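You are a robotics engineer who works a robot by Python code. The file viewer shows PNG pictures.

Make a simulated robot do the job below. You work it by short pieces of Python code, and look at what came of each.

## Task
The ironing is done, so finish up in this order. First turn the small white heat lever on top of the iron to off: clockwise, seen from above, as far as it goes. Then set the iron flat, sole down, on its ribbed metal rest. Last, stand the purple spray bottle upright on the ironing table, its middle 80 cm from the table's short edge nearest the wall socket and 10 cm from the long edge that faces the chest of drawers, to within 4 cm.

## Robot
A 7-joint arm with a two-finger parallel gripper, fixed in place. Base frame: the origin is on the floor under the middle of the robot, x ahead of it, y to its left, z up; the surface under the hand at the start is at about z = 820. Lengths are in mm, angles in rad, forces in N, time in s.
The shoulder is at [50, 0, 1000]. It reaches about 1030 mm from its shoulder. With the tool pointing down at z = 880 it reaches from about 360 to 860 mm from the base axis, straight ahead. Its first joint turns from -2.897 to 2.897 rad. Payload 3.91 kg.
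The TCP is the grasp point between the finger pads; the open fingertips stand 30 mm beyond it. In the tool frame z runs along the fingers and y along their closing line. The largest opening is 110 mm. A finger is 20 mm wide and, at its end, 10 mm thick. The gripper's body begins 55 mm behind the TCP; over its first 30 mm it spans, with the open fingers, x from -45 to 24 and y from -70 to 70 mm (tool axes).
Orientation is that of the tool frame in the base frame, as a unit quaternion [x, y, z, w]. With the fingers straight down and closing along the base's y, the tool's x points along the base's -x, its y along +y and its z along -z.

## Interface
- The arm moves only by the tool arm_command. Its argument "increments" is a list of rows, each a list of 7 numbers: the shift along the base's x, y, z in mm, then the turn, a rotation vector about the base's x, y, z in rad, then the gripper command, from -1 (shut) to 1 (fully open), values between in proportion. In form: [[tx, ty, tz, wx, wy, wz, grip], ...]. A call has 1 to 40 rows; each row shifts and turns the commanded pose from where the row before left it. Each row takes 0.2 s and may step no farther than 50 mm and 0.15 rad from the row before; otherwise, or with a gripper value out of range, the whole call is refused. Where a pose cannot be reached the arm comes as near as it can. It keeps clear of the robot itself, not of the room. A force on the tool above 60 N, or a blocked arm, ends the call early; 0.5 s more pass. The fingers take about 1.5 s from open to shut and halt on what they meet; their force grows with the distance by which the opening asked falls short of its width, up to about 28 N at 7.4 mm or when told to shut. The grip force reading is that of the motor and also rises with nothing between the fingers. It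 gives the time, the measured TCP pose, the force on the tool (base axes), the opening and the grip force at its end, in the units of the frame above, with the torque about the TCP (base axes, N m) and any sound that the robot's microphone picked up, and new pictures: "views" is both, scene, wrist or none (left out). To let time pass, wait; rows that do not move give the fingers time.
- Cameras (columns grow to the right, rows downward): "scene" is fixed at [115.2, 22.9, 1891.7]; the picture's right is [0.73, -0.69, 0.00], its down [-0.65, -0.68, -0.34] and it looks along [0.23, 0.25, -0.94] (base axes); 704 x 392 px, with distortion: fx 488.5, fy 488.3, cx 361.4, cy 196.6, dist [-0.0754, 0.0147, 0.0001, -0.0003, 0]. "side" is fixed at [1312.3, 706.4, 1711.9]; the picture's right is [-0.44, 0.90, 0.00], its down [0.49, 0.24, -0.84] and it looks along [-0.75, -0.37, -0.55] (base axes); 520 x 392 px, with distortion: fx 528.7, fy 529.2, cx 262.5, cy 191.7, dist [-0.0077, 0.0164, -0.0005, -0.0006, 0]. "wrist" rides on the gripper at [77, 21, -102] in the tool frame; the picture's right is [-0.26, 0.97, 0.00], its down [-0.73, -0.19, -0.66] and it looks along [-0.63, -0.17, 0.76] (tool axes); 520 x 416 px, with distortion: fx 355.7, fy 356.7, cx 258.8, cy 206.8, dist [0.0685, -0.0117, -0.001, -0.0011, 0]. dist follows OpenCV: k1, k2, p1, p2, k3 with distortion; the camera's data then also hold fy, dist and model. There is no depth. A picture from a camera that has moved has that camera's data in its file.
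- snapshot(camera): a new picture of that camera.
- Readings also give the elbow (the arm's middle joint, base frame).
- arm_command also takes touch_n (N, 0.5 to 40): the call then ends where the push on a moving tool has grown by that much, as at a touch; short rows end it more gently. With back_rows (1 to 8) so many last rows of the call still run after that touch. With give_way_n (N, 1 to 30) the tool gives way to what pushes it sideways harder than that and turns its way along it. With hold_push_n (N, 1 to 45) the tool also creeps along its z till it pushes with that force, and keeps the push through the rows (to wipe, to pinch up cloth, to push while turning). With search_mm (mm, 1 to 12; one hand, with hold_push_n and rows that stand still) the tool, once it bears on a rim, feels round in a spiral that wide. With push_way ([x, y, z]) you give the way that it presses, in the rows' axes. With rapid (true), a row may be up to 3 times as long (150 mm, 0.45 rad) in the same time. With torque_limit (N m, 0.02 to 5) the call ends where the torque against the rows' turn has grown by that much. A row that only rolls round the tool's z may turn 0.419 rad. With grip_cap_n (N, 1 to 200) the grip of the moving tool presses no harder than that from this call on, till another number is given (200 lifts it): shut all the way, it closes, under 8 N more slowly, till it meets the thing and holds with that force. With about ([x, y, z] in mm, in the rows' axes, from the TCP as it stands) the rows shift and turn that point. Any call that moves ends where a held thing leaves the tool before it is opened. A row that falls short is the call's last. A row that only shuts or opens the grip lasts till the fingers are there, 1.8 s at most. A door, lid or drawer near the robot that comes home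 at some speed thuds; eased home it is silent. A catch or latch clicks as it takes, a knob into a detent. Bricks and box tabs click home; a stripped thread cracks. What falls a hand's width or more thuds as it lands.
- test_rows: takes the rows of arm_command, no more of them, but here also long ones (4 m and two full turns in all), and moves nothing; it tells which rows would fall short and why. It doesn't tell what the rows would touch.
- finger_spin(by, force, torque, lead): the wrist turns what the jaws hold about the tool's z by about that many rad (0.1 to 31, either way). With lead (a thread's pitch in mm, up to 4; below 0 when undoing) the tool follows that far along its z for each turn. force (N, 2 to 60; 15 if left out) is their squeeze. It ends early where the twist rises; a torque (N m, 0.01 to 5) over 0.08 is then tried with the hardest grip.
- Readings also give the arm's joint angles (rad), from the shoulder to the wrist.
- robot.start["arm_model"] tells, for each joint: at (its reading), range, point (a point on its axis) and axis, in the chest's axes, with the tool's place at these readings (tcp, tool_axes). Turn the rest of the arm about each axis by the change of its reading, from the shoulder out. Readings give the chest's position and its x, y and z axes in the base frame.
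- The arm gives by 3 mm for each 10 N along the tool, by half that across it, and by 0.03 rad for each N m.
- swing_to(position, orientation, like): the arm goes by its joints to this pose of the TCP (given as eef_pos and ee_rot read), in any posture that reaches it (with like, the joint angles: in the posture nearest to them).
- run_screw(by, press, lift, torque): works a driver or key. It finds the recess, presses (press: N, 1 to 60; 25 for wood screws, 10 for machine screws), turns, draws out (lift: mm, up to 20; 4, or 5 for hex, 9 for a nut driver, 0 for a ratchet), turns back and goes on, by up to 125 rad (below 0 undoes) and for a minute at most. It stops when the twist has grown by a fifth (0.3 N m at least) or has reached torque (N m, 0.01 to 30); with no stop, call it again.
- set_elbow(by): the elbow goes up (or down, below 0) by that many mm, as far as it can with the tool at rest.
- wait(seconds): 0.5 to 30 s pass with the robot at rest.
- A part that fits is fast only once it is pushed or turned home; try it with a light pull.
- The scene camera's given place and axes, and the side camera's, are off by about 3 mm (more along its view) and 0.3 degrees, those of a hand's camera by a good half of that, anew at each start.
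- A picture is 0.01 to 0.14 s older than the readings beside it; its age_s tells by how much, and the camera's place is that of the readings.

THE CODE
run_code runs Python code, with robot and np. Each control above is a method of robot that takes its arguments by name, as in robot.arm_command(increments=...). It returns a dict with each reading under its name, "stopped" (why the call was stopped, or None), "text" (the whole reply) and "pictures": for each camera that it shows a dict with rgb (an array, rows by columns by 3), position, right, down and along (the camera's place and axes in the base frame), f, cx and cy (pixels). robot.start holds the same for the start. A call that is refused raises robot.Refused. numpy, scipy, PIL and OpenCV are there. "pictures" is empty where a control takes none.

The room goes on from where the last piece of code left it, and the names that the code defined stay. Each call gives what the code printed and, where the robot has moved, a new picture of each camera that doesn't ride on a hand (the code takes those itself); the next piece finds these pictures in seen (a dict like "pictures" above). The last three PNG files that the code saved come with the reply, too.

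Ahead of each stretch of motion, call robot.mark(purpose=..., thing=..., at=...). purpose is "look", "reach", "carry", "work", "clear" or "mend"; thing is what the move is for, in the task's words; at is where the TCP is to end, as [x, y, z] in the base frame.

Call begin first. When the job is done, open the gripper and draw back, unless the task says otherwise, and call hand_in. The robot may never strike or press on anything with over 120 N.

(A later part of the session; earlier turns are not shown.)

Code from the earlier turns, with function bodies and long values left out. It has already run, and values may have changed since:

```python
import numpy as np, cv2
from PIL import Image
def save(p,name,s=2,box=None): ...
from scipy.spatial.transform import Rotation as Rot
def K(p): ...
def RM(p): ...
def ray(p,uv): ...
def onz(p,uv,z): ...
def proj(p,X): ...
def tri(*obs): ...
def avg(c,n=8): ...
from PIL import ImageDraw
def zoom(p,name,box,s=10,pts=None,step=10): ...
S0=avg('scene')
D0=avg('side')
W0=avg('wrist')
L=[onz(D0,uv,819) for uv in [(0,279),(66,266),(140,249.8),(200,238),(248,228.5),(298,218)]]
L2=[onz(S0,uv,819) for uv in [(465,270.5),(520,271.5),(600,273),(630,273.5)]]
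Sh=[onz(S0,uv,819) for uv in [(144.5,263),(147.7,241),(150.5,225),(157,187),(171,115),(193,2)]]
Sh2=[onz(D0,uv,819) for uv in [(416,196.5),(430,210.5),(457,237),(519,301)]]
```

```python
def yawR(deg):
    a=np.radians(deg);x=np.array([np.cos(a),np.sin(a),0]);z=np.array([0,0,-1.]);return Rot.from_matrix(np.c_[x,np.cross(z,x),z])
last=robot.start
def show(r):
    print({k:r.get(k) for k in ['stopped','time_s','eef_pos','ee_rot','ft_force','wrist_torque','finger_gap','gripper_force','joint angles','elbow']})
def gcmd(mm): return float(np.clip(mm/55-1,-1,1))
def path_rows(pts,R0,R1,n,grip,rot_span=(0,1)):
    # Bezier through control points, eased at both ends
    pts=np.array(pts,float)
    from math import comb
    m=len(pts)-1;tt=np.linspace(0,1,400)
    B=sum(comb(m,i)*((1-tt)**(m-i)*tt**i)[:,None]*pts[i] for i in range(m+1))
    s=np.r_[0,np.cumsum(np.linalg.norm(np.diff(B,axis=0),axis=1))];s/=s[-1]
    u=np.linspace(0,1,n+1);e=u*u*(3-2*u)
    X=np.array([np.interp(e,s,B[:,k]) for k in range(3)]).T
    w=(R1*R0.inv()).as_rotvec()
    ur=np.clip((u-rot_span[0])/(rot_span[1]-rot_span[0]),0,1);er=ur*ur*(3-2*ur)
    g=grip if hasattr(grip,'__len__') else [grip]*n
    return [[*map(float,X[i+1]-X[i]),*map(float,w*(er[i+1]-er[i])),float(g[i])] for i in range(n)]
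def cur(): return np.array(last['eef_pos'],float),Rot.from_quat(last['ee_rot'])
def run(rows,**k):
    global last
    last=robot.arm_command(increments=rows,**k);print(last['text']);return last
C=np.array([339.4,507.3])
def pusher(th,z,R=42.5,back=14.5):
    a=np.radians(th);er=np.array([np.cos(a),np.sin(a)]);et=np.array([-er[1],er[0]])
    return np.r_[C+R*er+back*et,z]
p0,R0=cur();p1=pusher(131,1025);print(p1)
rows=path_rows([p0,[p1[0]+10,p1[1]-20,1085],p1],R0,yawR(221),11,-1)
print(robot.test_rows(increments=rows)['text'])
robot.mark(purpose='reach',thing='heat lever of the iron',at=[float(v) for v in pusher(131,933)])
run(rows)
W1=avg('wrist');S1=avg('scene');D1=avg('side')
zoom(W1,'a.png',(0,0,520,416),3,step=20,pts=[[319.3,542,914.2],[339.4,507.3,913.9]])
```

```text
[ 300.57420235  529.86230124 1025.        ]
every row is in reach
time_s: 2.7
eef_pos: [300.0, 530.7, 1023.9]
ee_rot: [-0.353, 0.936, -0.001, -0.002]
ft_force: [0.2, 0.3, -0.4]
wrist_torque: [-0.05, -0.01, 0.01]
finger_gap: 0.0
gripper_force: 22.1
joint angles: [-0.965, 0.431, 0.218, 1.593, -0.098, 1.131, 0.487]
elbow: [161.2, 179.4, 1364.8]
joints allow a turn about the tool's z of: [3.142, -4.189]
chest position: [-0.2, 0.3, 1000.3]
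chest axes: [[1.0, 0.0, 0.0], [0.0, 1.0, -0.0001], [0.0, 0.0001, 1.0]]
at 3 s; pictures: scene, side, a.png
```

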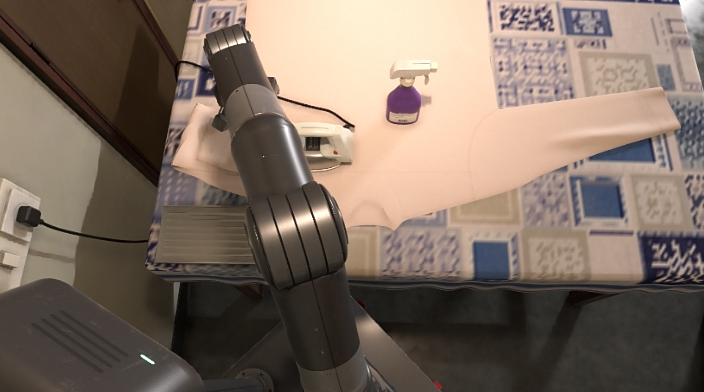

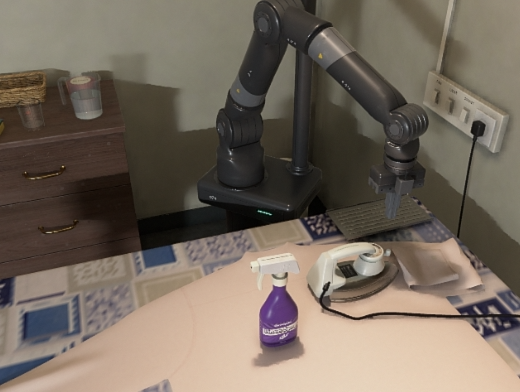

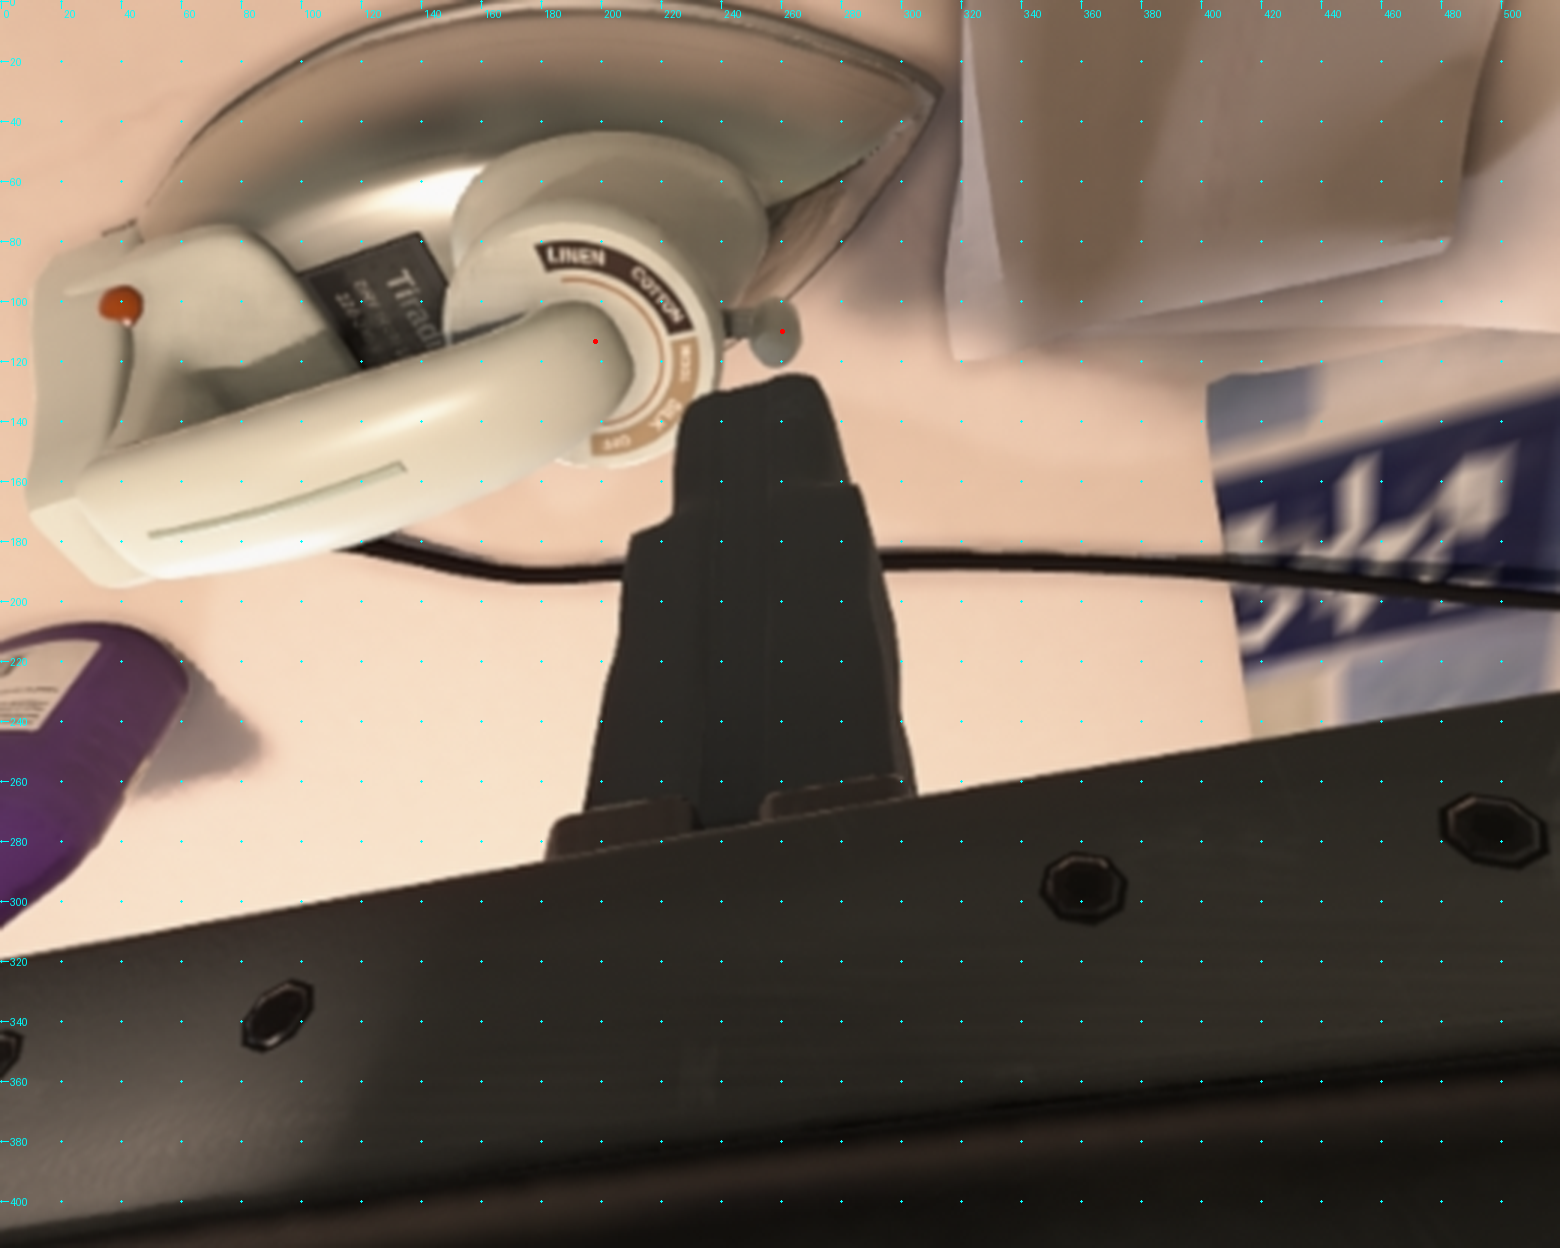

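```python
zoom(W1,'a.png',(135,35,285,170),9)
zoom(S1,'b.png',(290,105,370,180),13)
def ortho(p,name,c,z,half,s,ang=0,pts=None):
    a=np.radians(ang);ex=np.array([np.cos(a),np.sin(a)]);ey=np.array([-ex[1],ex[0]])
    hx,hy=half if hasattr(half,'__len__') else (half,half)
    gx=np.arange(-hx,hx,1/s);gy=np.arange(hy,-hy,-1/s);U,V=np.meshgrid(gx,gy)
    XY=np.array(c)[None,None]+U[...,None]*ex+V[...,None]*ey
    X=np.dstack([XY,np.full(U.shape,z)]).reshape(-1,3)
    cc=(X-p['position'])@RM(p).T;x=cc[:,0]/cc[:,2];y=cc[:,1]/cc[:,2];r2=x*x+y*y;k1,k2,p1,p2,k3=p['dist']
    f=1+k1*r2+k2*r2*r2;xd=x*f+2*p1*x*y+p2*(r2+2*x*x);yd=y*f+p1*(r2+2*y*y)+2*p2*x*y
    u=(p['f']*xd+p['cx']).reshape(U.shape).astype(np.float32);v=(p['fy']*yd+p['cy']).reshape(U.shape).astype(np.float32)
    arr=np.clip(cv2.remap(p['rgb'].astype(np.float32),u,v,cv2.INTER_CUBIC),0,255).astype(np.uint8)
    im=Image.fromarray(arr);d=ImageDraw.Draw(im)
    st=10 if hx<=150 else 50
    for i in range(-int(hx)//st*st,int(hx)+1,st):
        d.text(((i+hx)*s,0),str(i),fill='cyan')
        for j in range(-int(hy)//st*st,int(hy)+1,st):
            X,Y=(i+hx)*s,(hy-j)*s;d.ellipse([X-1,Y-1,X+1,Y+1],fill='red' if i==0 or j==0 else 'cyan')
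    for j in range(-int(hy)//st*st,int(hy)+1,st): d.text((0,(hy-j)*s),str(j),fill='cyan')
    im.save(name)
ortho(W1,'c.png',C,914,60,9)
print(tri((S0,(269.3,127.8)),(D0,(387.8,249.6)),(W1,(258.3,114.5))))
```

```text
(array([320.6, 541.9, 915.4]), [2.0, 1.8, 1.4])
at 3 s; pictures: a.png, b.png, c.png
```

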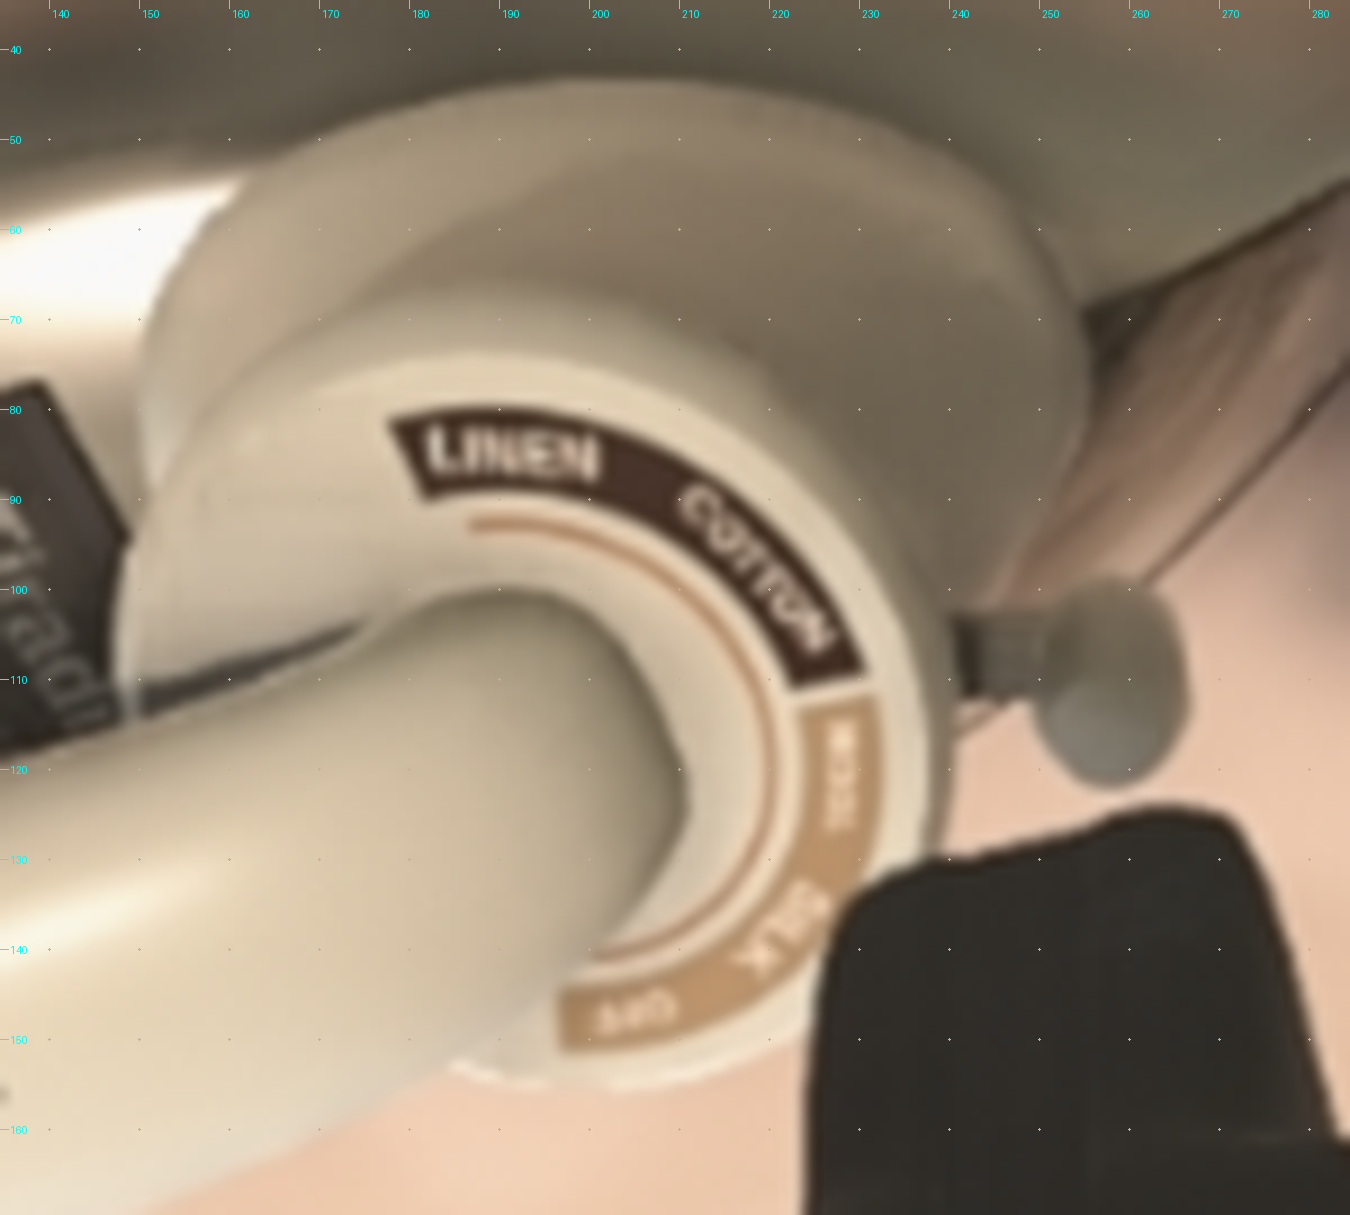

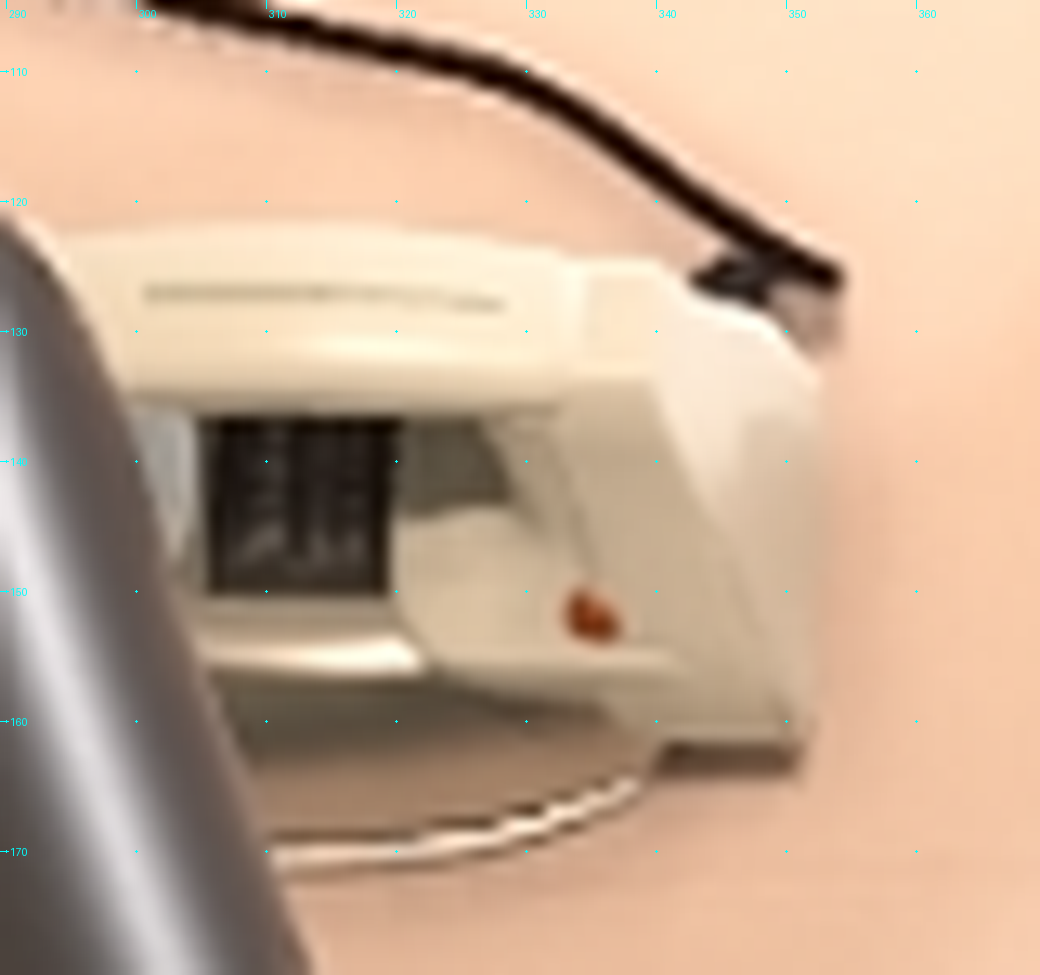

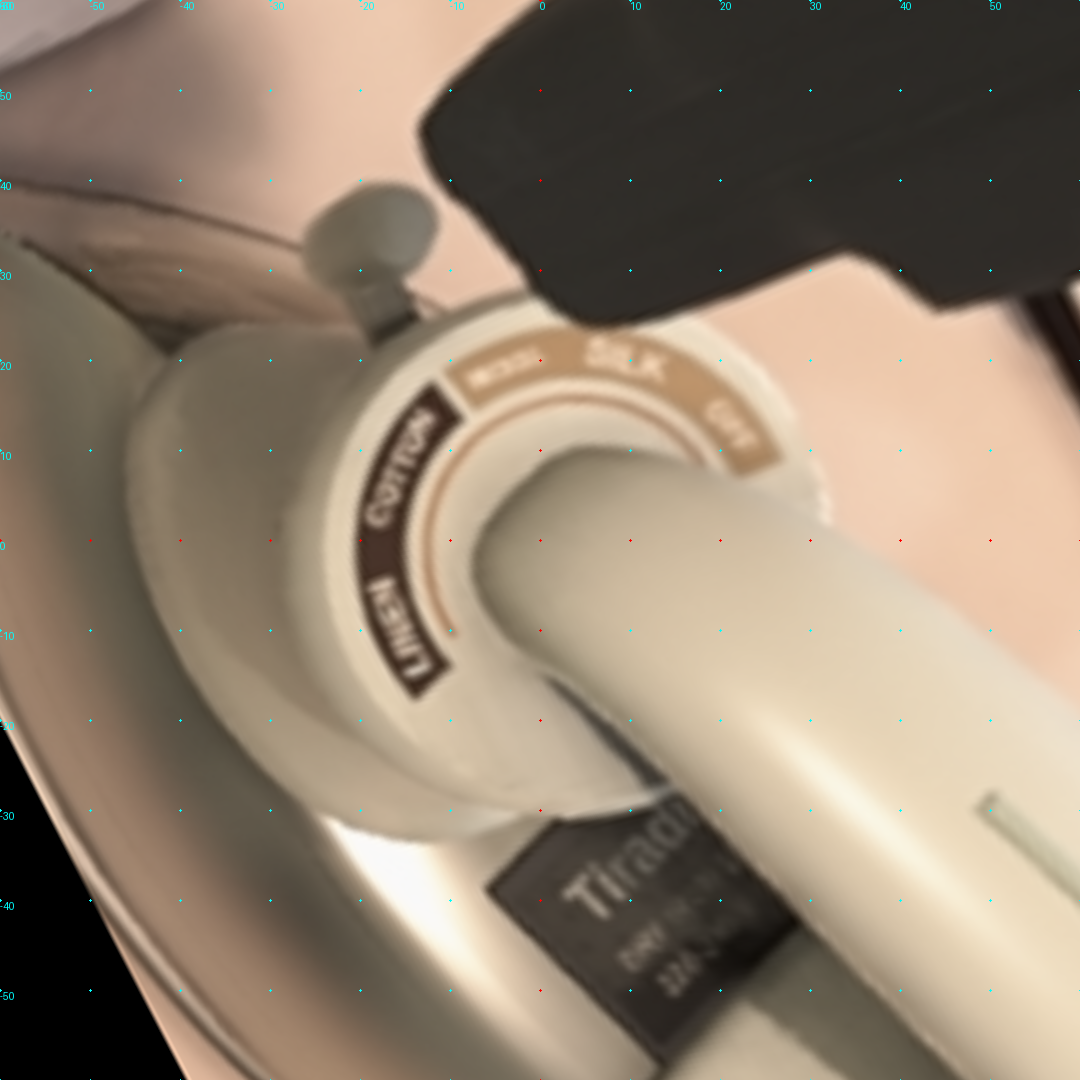

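```python
print('linen',tri((W1,(180,85.5)),(S0,(284.5,140.7)),(D0,(371.5,243.8))))
print('cotton',tri((W1,(226.5,110)),(S0,(276,131.5)),(D0,(379.5,248))))
print('groove f',tri((W1,(134,155)),(S1,(300.7,127)),(D0,(358.5,244.5))))
print('groove b',tri((W1,(49.5,177.5)),(S1,(328.3,128)),(D0,(334,251)),(W0,(391,17))),tri((W1,(49.5,177.5)),(W0,(391,17))))
print('tip',tri((S0,(254.7,148.3)),(D0,(398.3,270)),(W1,(313.5,29.5))))
print('plate fl',tri((S1,(305.3,150.5)),(D0,(349.3,263.3)),(W1,(139,77))))
print('lamp',tri((S1,(335,152)),(W1,(40,101))))
print('rear top L',tri((S1,(339.7,133.7)),(D0,(322,252.5)),(W1,(9.5,170))))
print('rear top R',tri((S1,(340,124.7)),(D0,(326,258))))
print('sole rear L',onz(S1,(339,165.5),827),'sole rear R',onz(D0,(330,300.5),827))
# circle fit of the orange line
from scipy.optimize import least_squares
px=[(187,92.7),(195,93.2),(203,96),(210,100.5),(216,107),(219.5,115),(220,123),(218,131),(213,137),(207,140),(201,141)]
for z in [912,914,916,918]:
    Q=np.array([onz(W1,u,z)[:2] for u in px])
    r=least_squares(lambda a:np.linalg.norm(Q-a[:2],axis=1)-a[2],[342,505,16]).x
    k=onz(W1,(257.5,115),z)[:2]-r[:2];o=onz(W1,(205,147),z)[:2]-r[:2];e=onz(W1,(196.5,148),z)[:2]-r[:2];l=onz(W1,(191.5,85),z)[:2]-r[:2]
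    print(z,r.round(1),'peg',np.linalg.norm(k).round(1),[np.degrees(np.arctan2(v[1],v[0])).round(1) for v in (k,o,e,l)])
zoom(D1,'a.png',(350,190,420,280),12,pts=[np.array(last['eef_pos'])+Rot.from_quat(last['ee_rot']).apply([a,b,30]) for a in(-10,10) for b in(-10,10)])
zoom(W1,'b.png',(180,80,320,220),7,pts=[np.array(last['eef_pos'])+Rot.from_quat(last['ee_rot']).apply([a,b,c]) for a in(-10,10) for b in(-10,10) for c in (0,30)])
```

```text
linen (array([322.9, 495.5, 918.2]), [4.5, 4.9, 8.7])
cotton (array([325.5, 522.9, 917.3]), [1.9, 1.9, 2.0])
groove f (array([365.7, 481.4, 942.4]), [1.5, 1.8, 2.3])
groove b (array([408.3, 438. , 939.4]), [1.5, 0.5, 2.0, 1.5]) (array([407.9, 437.1, 940.7]), [1.1, 1.1])
tip (array([278.1, 568.7, 828.3]), [1.6, 1.6, 1.9])
plate fl (array([353.6, 463. , 869. ]), [2.0, 1.5, 1.9])
lamp (array([396.6, 407. , 882.3]), [1.1, 1.1])
rear top L (array([419.1, 413.8, 933.8]), [1.4, 1.6, 1.2])
rear top R (array([433.6, 429.4, 933.6]), [1.1, 1.1])
sole rear L [394.09029999 394.74829795 827.        ] sole rear R [449.79946921 454.09231379 827.        ]
912 [345.1 506.3  17.2] peg 41.7 [np.float64(120.1), np.float64(39.8), np.float64(24.0), np.float64(-157.0)]
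914 [344.  506.2  17. ] peg 41.3 [np.float64(120.1), np.float64(39.8), np.float64(24.0), np.float64(-157.0)]
916 [342.9 506.1  16.9] peg 40.9 [np.float64(120.1), np.float64(39.8), np.float64(24.0), np.float64(-157.0)]
918 [341.8 506.   16.7] peg 40.5 [np.float64(120.1), np.float64(39.8), np.float64(24.0), np.float64(-157.0)]
at 3 s; pictures: a.png, b.png
```

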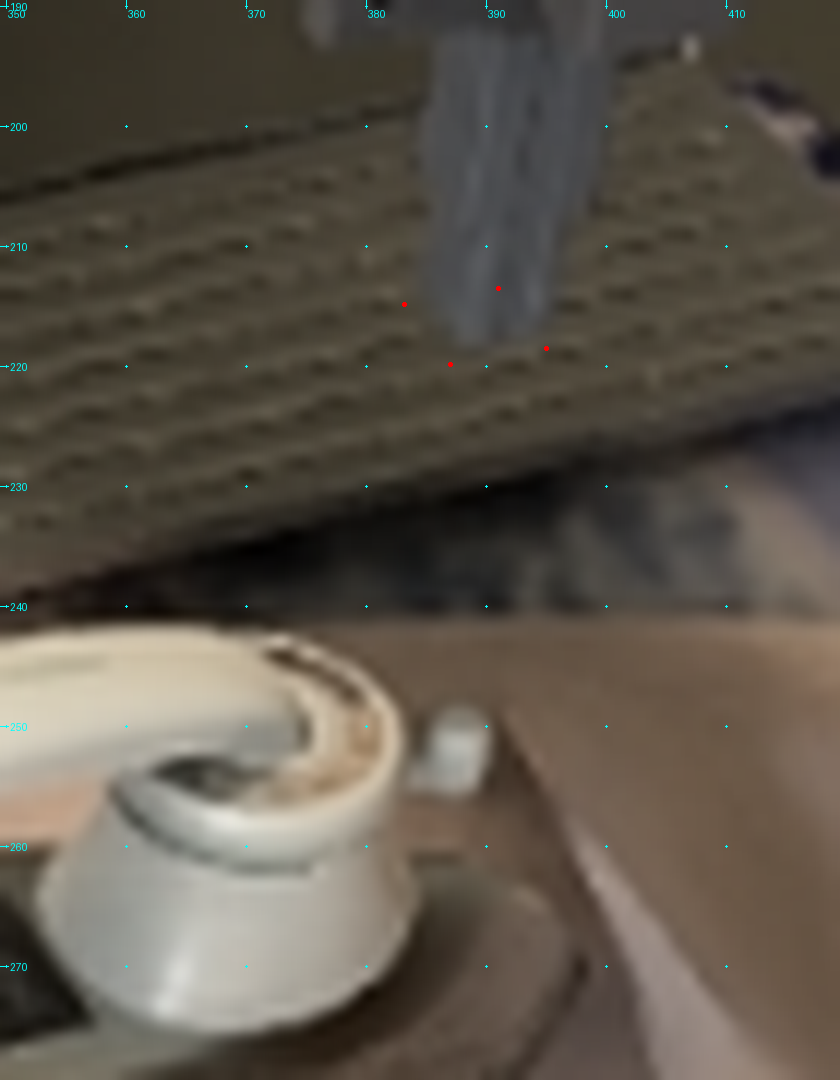

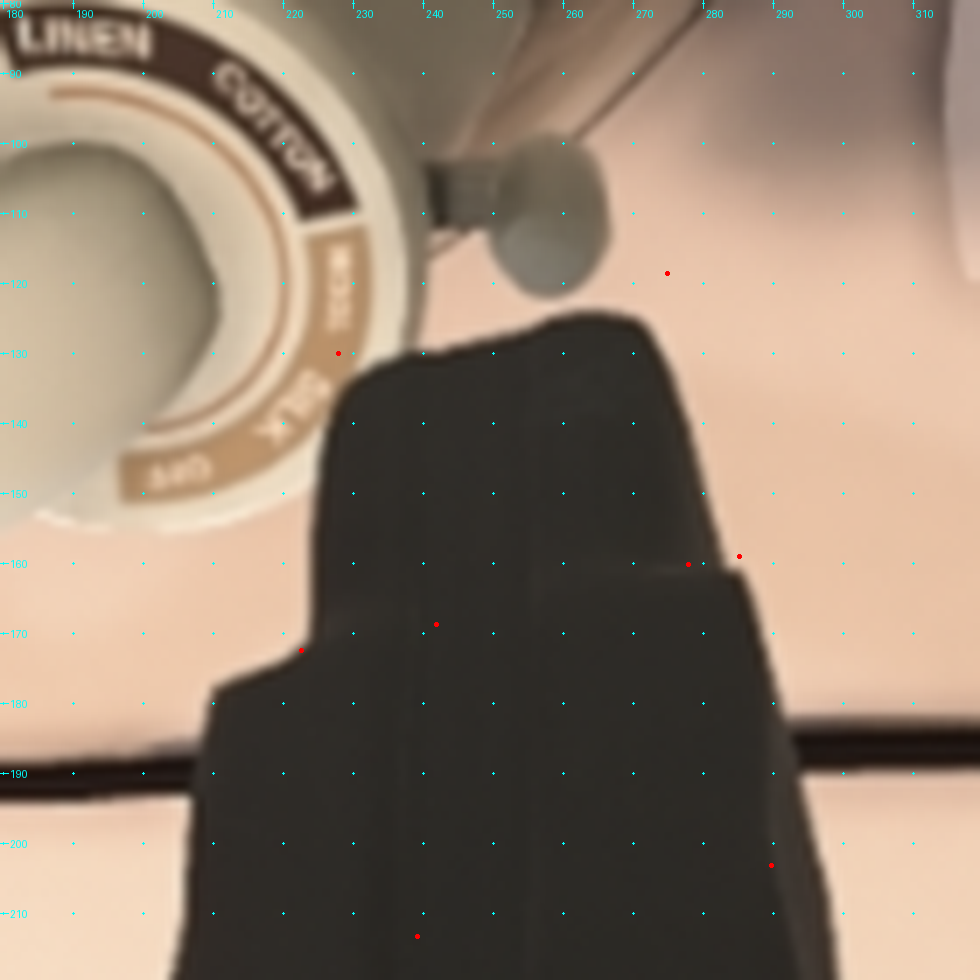

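```python
C=np.array([342.0,506.2]);ZP=931.5
def pusher(th,z=ZP,R=43,back=14.5):
    a=np.radians(th);er=np.array([np.cos(a),np.sin(a)]);et=np.array([-er[1],er[0]])
    return np.r_[C+R*er+back*et,z]
p0,R0=cur()
run(path_rows([p0,pusher(131)],R0,yawR(221),7,-1))
def arc(t0,t1,step):
    n=int(np.ceil(abs(t1-t0)/step));T=np.linspace(t0,t1,n+1)
    return [[*map(float,pusher(T[i+1])-pusher(T[i])),0,0,float(np.radians(T[i+1]-T[i])),-1] for i in range(n)]
print(pusher(131))
W2=avg('wrist',4)
if last['stopped'] is None and np.linalg.norm(last['ft_force'])<1.5:
    robot.mark(purpose='work',thing='heat lever of the iron',at=[float(v) for v in pusher(38)])
    run(arc(131,85,5),touch_n=3)
    print(pusher(85))
W3=avg('wrist',4);D3=avg('side',4)
ortho(W2,'a.png',C,917,60,7);ortho(W3,'b.png',C,917,60,7);zoom(D3,'c.png',(300,215,420,325),9)
```

```text
time_s: 4.5
eef_pos: [302.9, 528.6, 932.9]
ee_rot: [-0.348, 0.938, 0.002, 0.001]
ft_force: [-0.3, 0.4, 0.6]
wrist_torque: [0.01, 0.0, 0.0]
finger_gap: 0.0
gripper_force: 21.8
joint angles: [-0.97, 0.522, 0.204, 1.698, -0.126, 0.93, 0.513]
elbow: [184.1, 200.7, 1346.3]
joints allow a turn about the tool's z of: [3.142, -4.189]
chest position: [-0.1, 0.3, 1000.3]
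chest axes: [[1.0, 0.0, -0.0001], [0.0, 1.0, -0.0001], [0.0001, 0.0001, 1.0]]
[302.84617284 529.13965603 931.5       ]
time_s: 7.0
eef_pos: [331.1, 548.7, 932.9]
ee_rot: [0.047, 0.999, 0.002, 0.001]
ft_force: [0.0, -0.2, -1.1]
wrist_torque: [0.0, 0.02, 0.01]
finger_gap: 0.0
gripper_force: 21.7
joint angles: [-1.082, 0.579, 0.021, 1.587, -0.014, 0.97, 1.199]
elbow: [171.6, 230.9, 1329.9]
joints allow a turn about the tool's z of: [2.443, -4.887]
chest position: [-0.2, 0.3, 1000.3]
chest axes: [[1.0, 0.0, 0.0], [0.0, 1.0, -0.0001], [0.0, 0.0001, 1.0]]
[331.30287382 550.30013029 931.5       ]
at 7 s; pictures: scene, side, a.png, b.png, c.png
```

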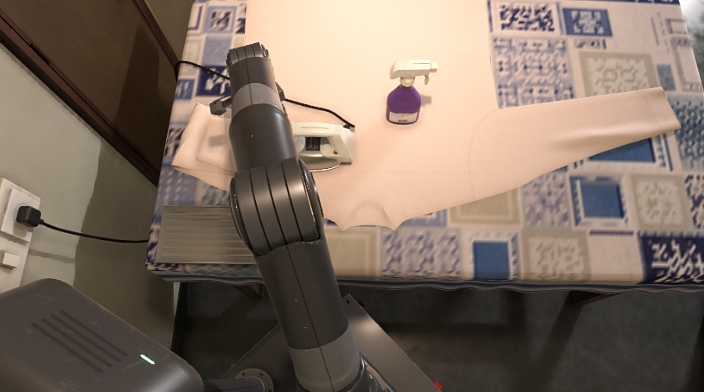

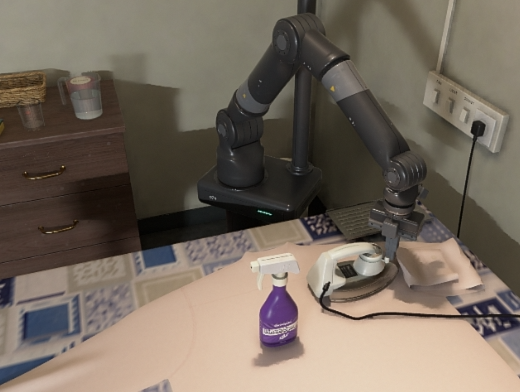

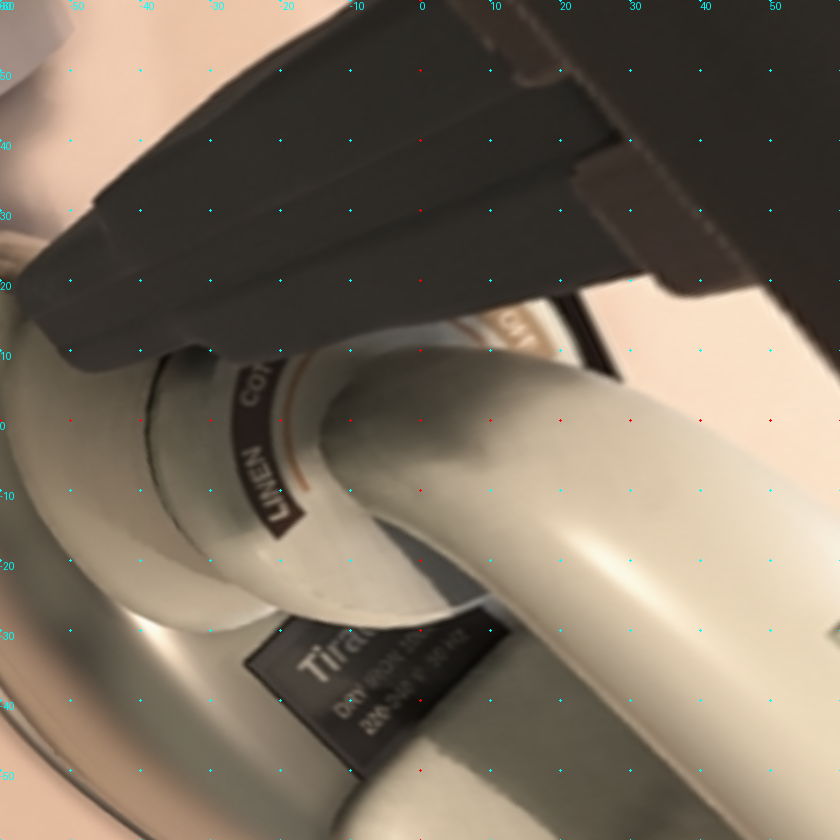

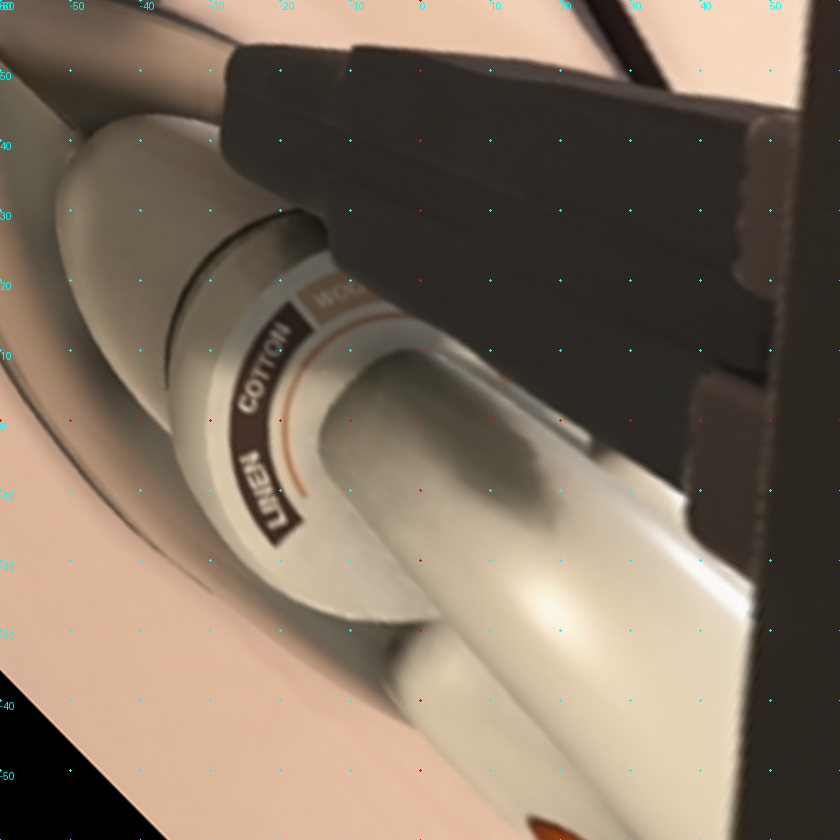

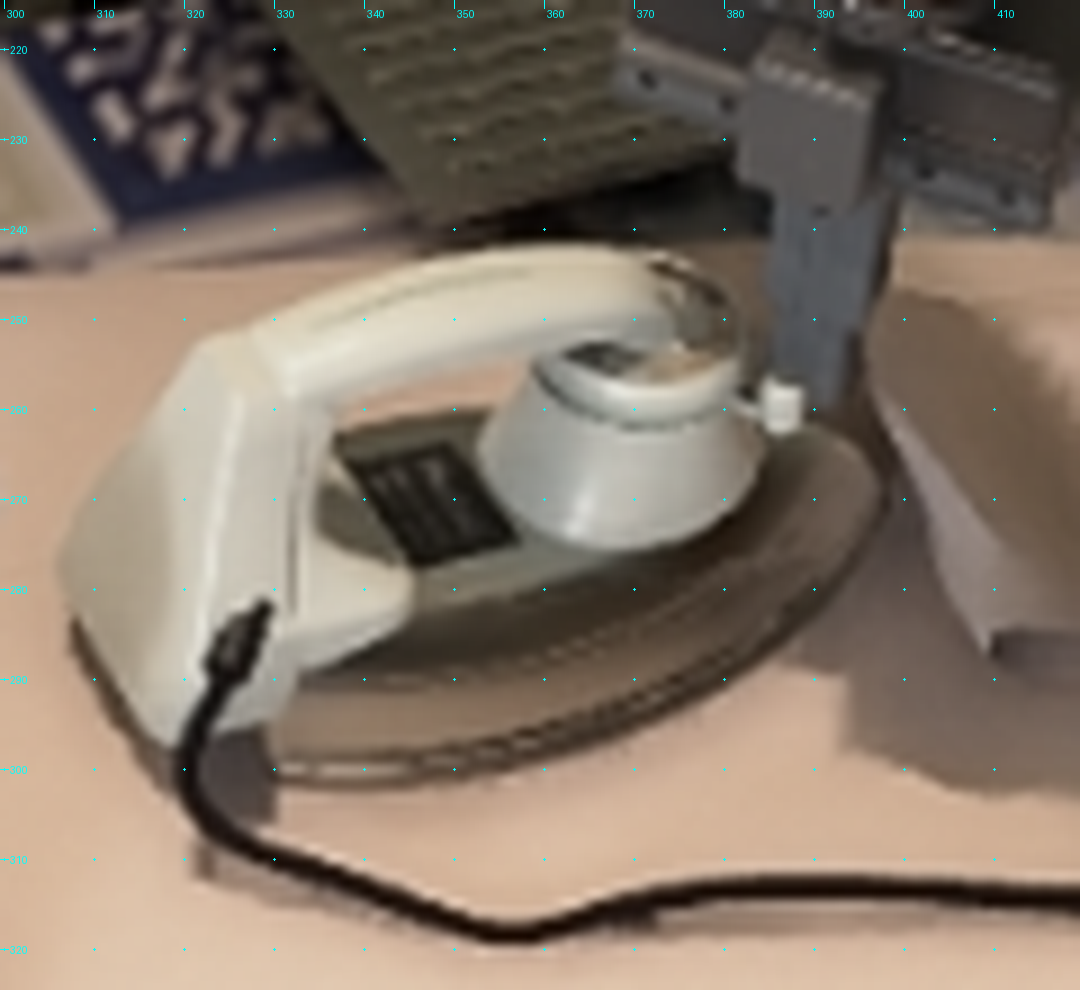

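```python
run(arc(85,50,5)+arc(50,26,1.5),touch_n=2)
def ang_now():
    p,R=cur();d=p[:2]-C;x=R.apply([1,0,0])
    return np.degrees(np.arctan2(d[1],d[0])-np.arctan2(14.5,43)),np.degrees(np.arctan2(x[1],x[0]))
print(ang_now())
W4=avg('wrist',4);D4=avg('side',6);S4=avg('scene',4)
F=[robot.snapshot(camera='wrist') for i in range(3)];print(F[0].keys(),F[0]['text'])
ortho(W4,'b.png',C,917,60,7);zoom(D4,'c.png',(300,215,420,325),9)
```

```text
time_s: 10.5
eef_pos: [365.8, 545.0, 933.4]
ee_rot: [0.423, 0.906, 0.0, 0.0]
ft_force: [-0.5, -1.2, 0.7]
wrist_torque: [0.03, 0.01, 0.02]
finger_gap: 0.0
gripper_force: 21.3
joint angles: [-1.157, 0.613, -0.159, 1.538, 0.106, 1.0, 1.843]
elbow: [166.6, 245.6, 1321.5]
joints allow a turn about the tool's z of: [1.745, -5.585]
chest position: [-0.2, 0.3, 1000.3]
chest axes: [[1.0, 0.0, 0.0], [0.0, 1.0, -0.0001], [0.0, 0.0001, 1.0]]
stopped in row 15: the force on the tool changed by as much as was asked; the commanded pose now lies on the row's line, as far along as the tool got
(np.float64(39.840376520448075), np.float64(129.94544241523892))
dict_keys(['stopped', 'text', 'taken', 'pictures']) taken
at 11 s; pictures: scene, side, b.png, c.png
```

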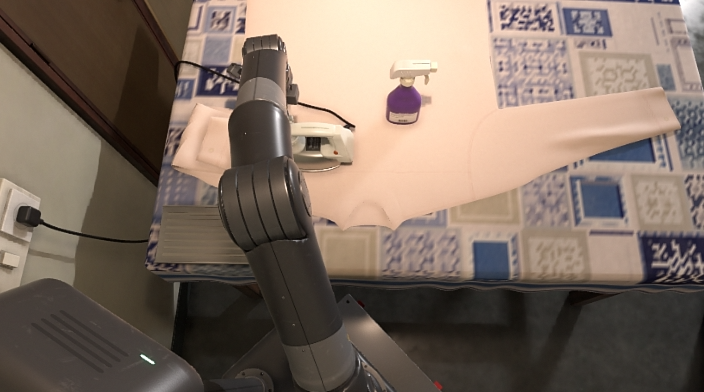

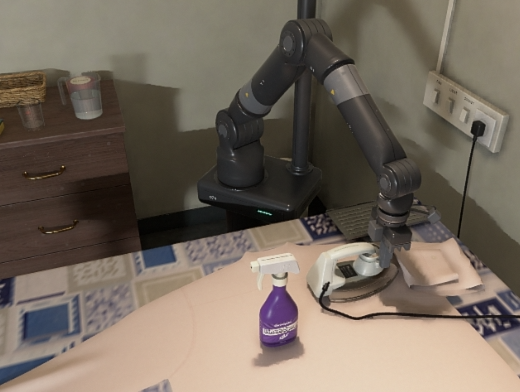

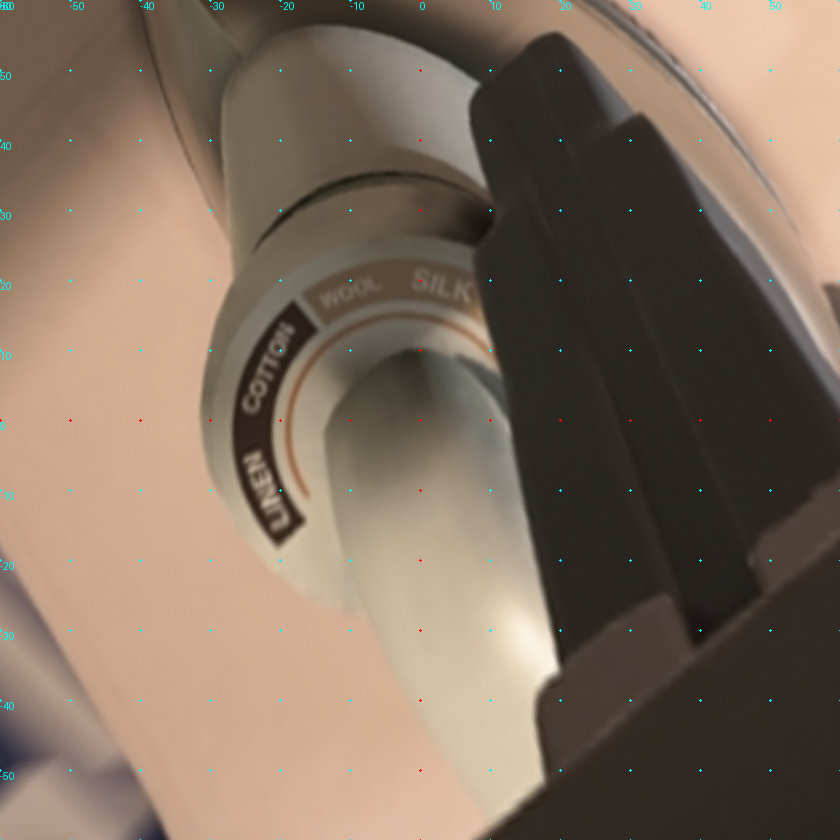

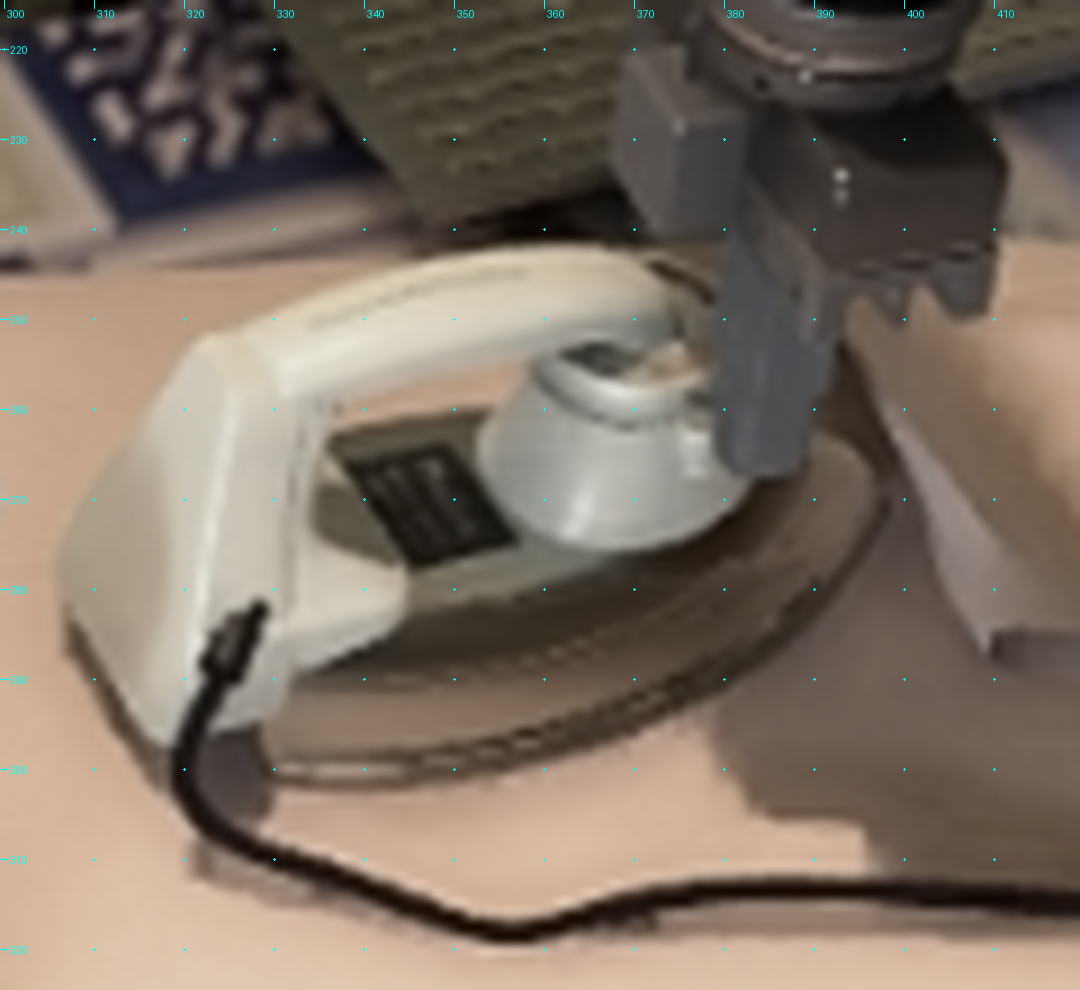

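```python
for uv in [(387.8,249.6),(386.5,258),(376.8,262.8)]:
    d=onz(D4,uv,915)[:2]-onz(D0,(370.7,250.5),915)[:2];print(np.linalg.norm(d),np.degrees(np.arctan2(d[1],d[0])))
p0,R0=cur();G=np.array([370.5,475.5,928.])
p1=np.array([G[0]-3,G[1]+3,1000])
rows=path_rows([p0,p0+[-5,7,45],p0+[-4,2,78],p1+[0,20,12],p1],R0,yawR(135),10,[-1]*4+[gcmd(62)]*6)
print(np.round(p0+np.cumsum(np.array(rows)[:,:3],0)))
robot.mark(purpose='reach',thing='iron',at=[float(v) for v in G])
run(rows)
W5=avg('wrist',6);D5=avg('side',6);S5=avg('scene',6)
zoom(W5,'a.png',(0,0,520,416),3,step=20,pts=[[G[0],G[1],942],[G[0],G[1],930]])
ortho(W5,'b.png',C,917,60,8);zoom(D5,'c.png',(300,215,420,325),9)
```

```text
40.93222318667958 120.90088833178005
41.68119704892415 76.16510525783588
44.03302247329675 34.79678922226997
[[ 365.  546.  937.]
 [ 365.  547.  946.]
 [ 363.  547.  960.]
 [ 363.  545.  977.]
 [ 363.  536.  993.]
 [ 365.  521. 1003.]
 [ 366.  504. 1006.]
 [ 367.  491. 1005.]
 [ 367.  482. 1002.]
 [ 368.  478. 1000.]]
time_s: 12.8
eef_pos: [366.5, 476.7, 999.2]
ee_rot: [0.392, 0.92, 0.003, 0.001]
ft_force: [0.5, 0.8, 0.3]
wrist_torque: [0.02, -0.02, -0.02]
finger_gap: 62.0
gripper_force: 0.1
joint angles: [-1.11, 0.417, -0.164, 1.677, 0.075, 1.049, 1.728]
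elbow: [148.3, 181.7, 1367.6]
joints allow a turn about the tool's z of: [1.396, -5.585]
chest position: [-0.2, 0.3, 1000.3]
chest axes: [[1.0, 0.0, 0.0], [0.0, 1.0, -0.0001], [0.0, 0.0001, 1.0]]
at 13 s; pictures: scene, side, a.png, b.png, c.png
```

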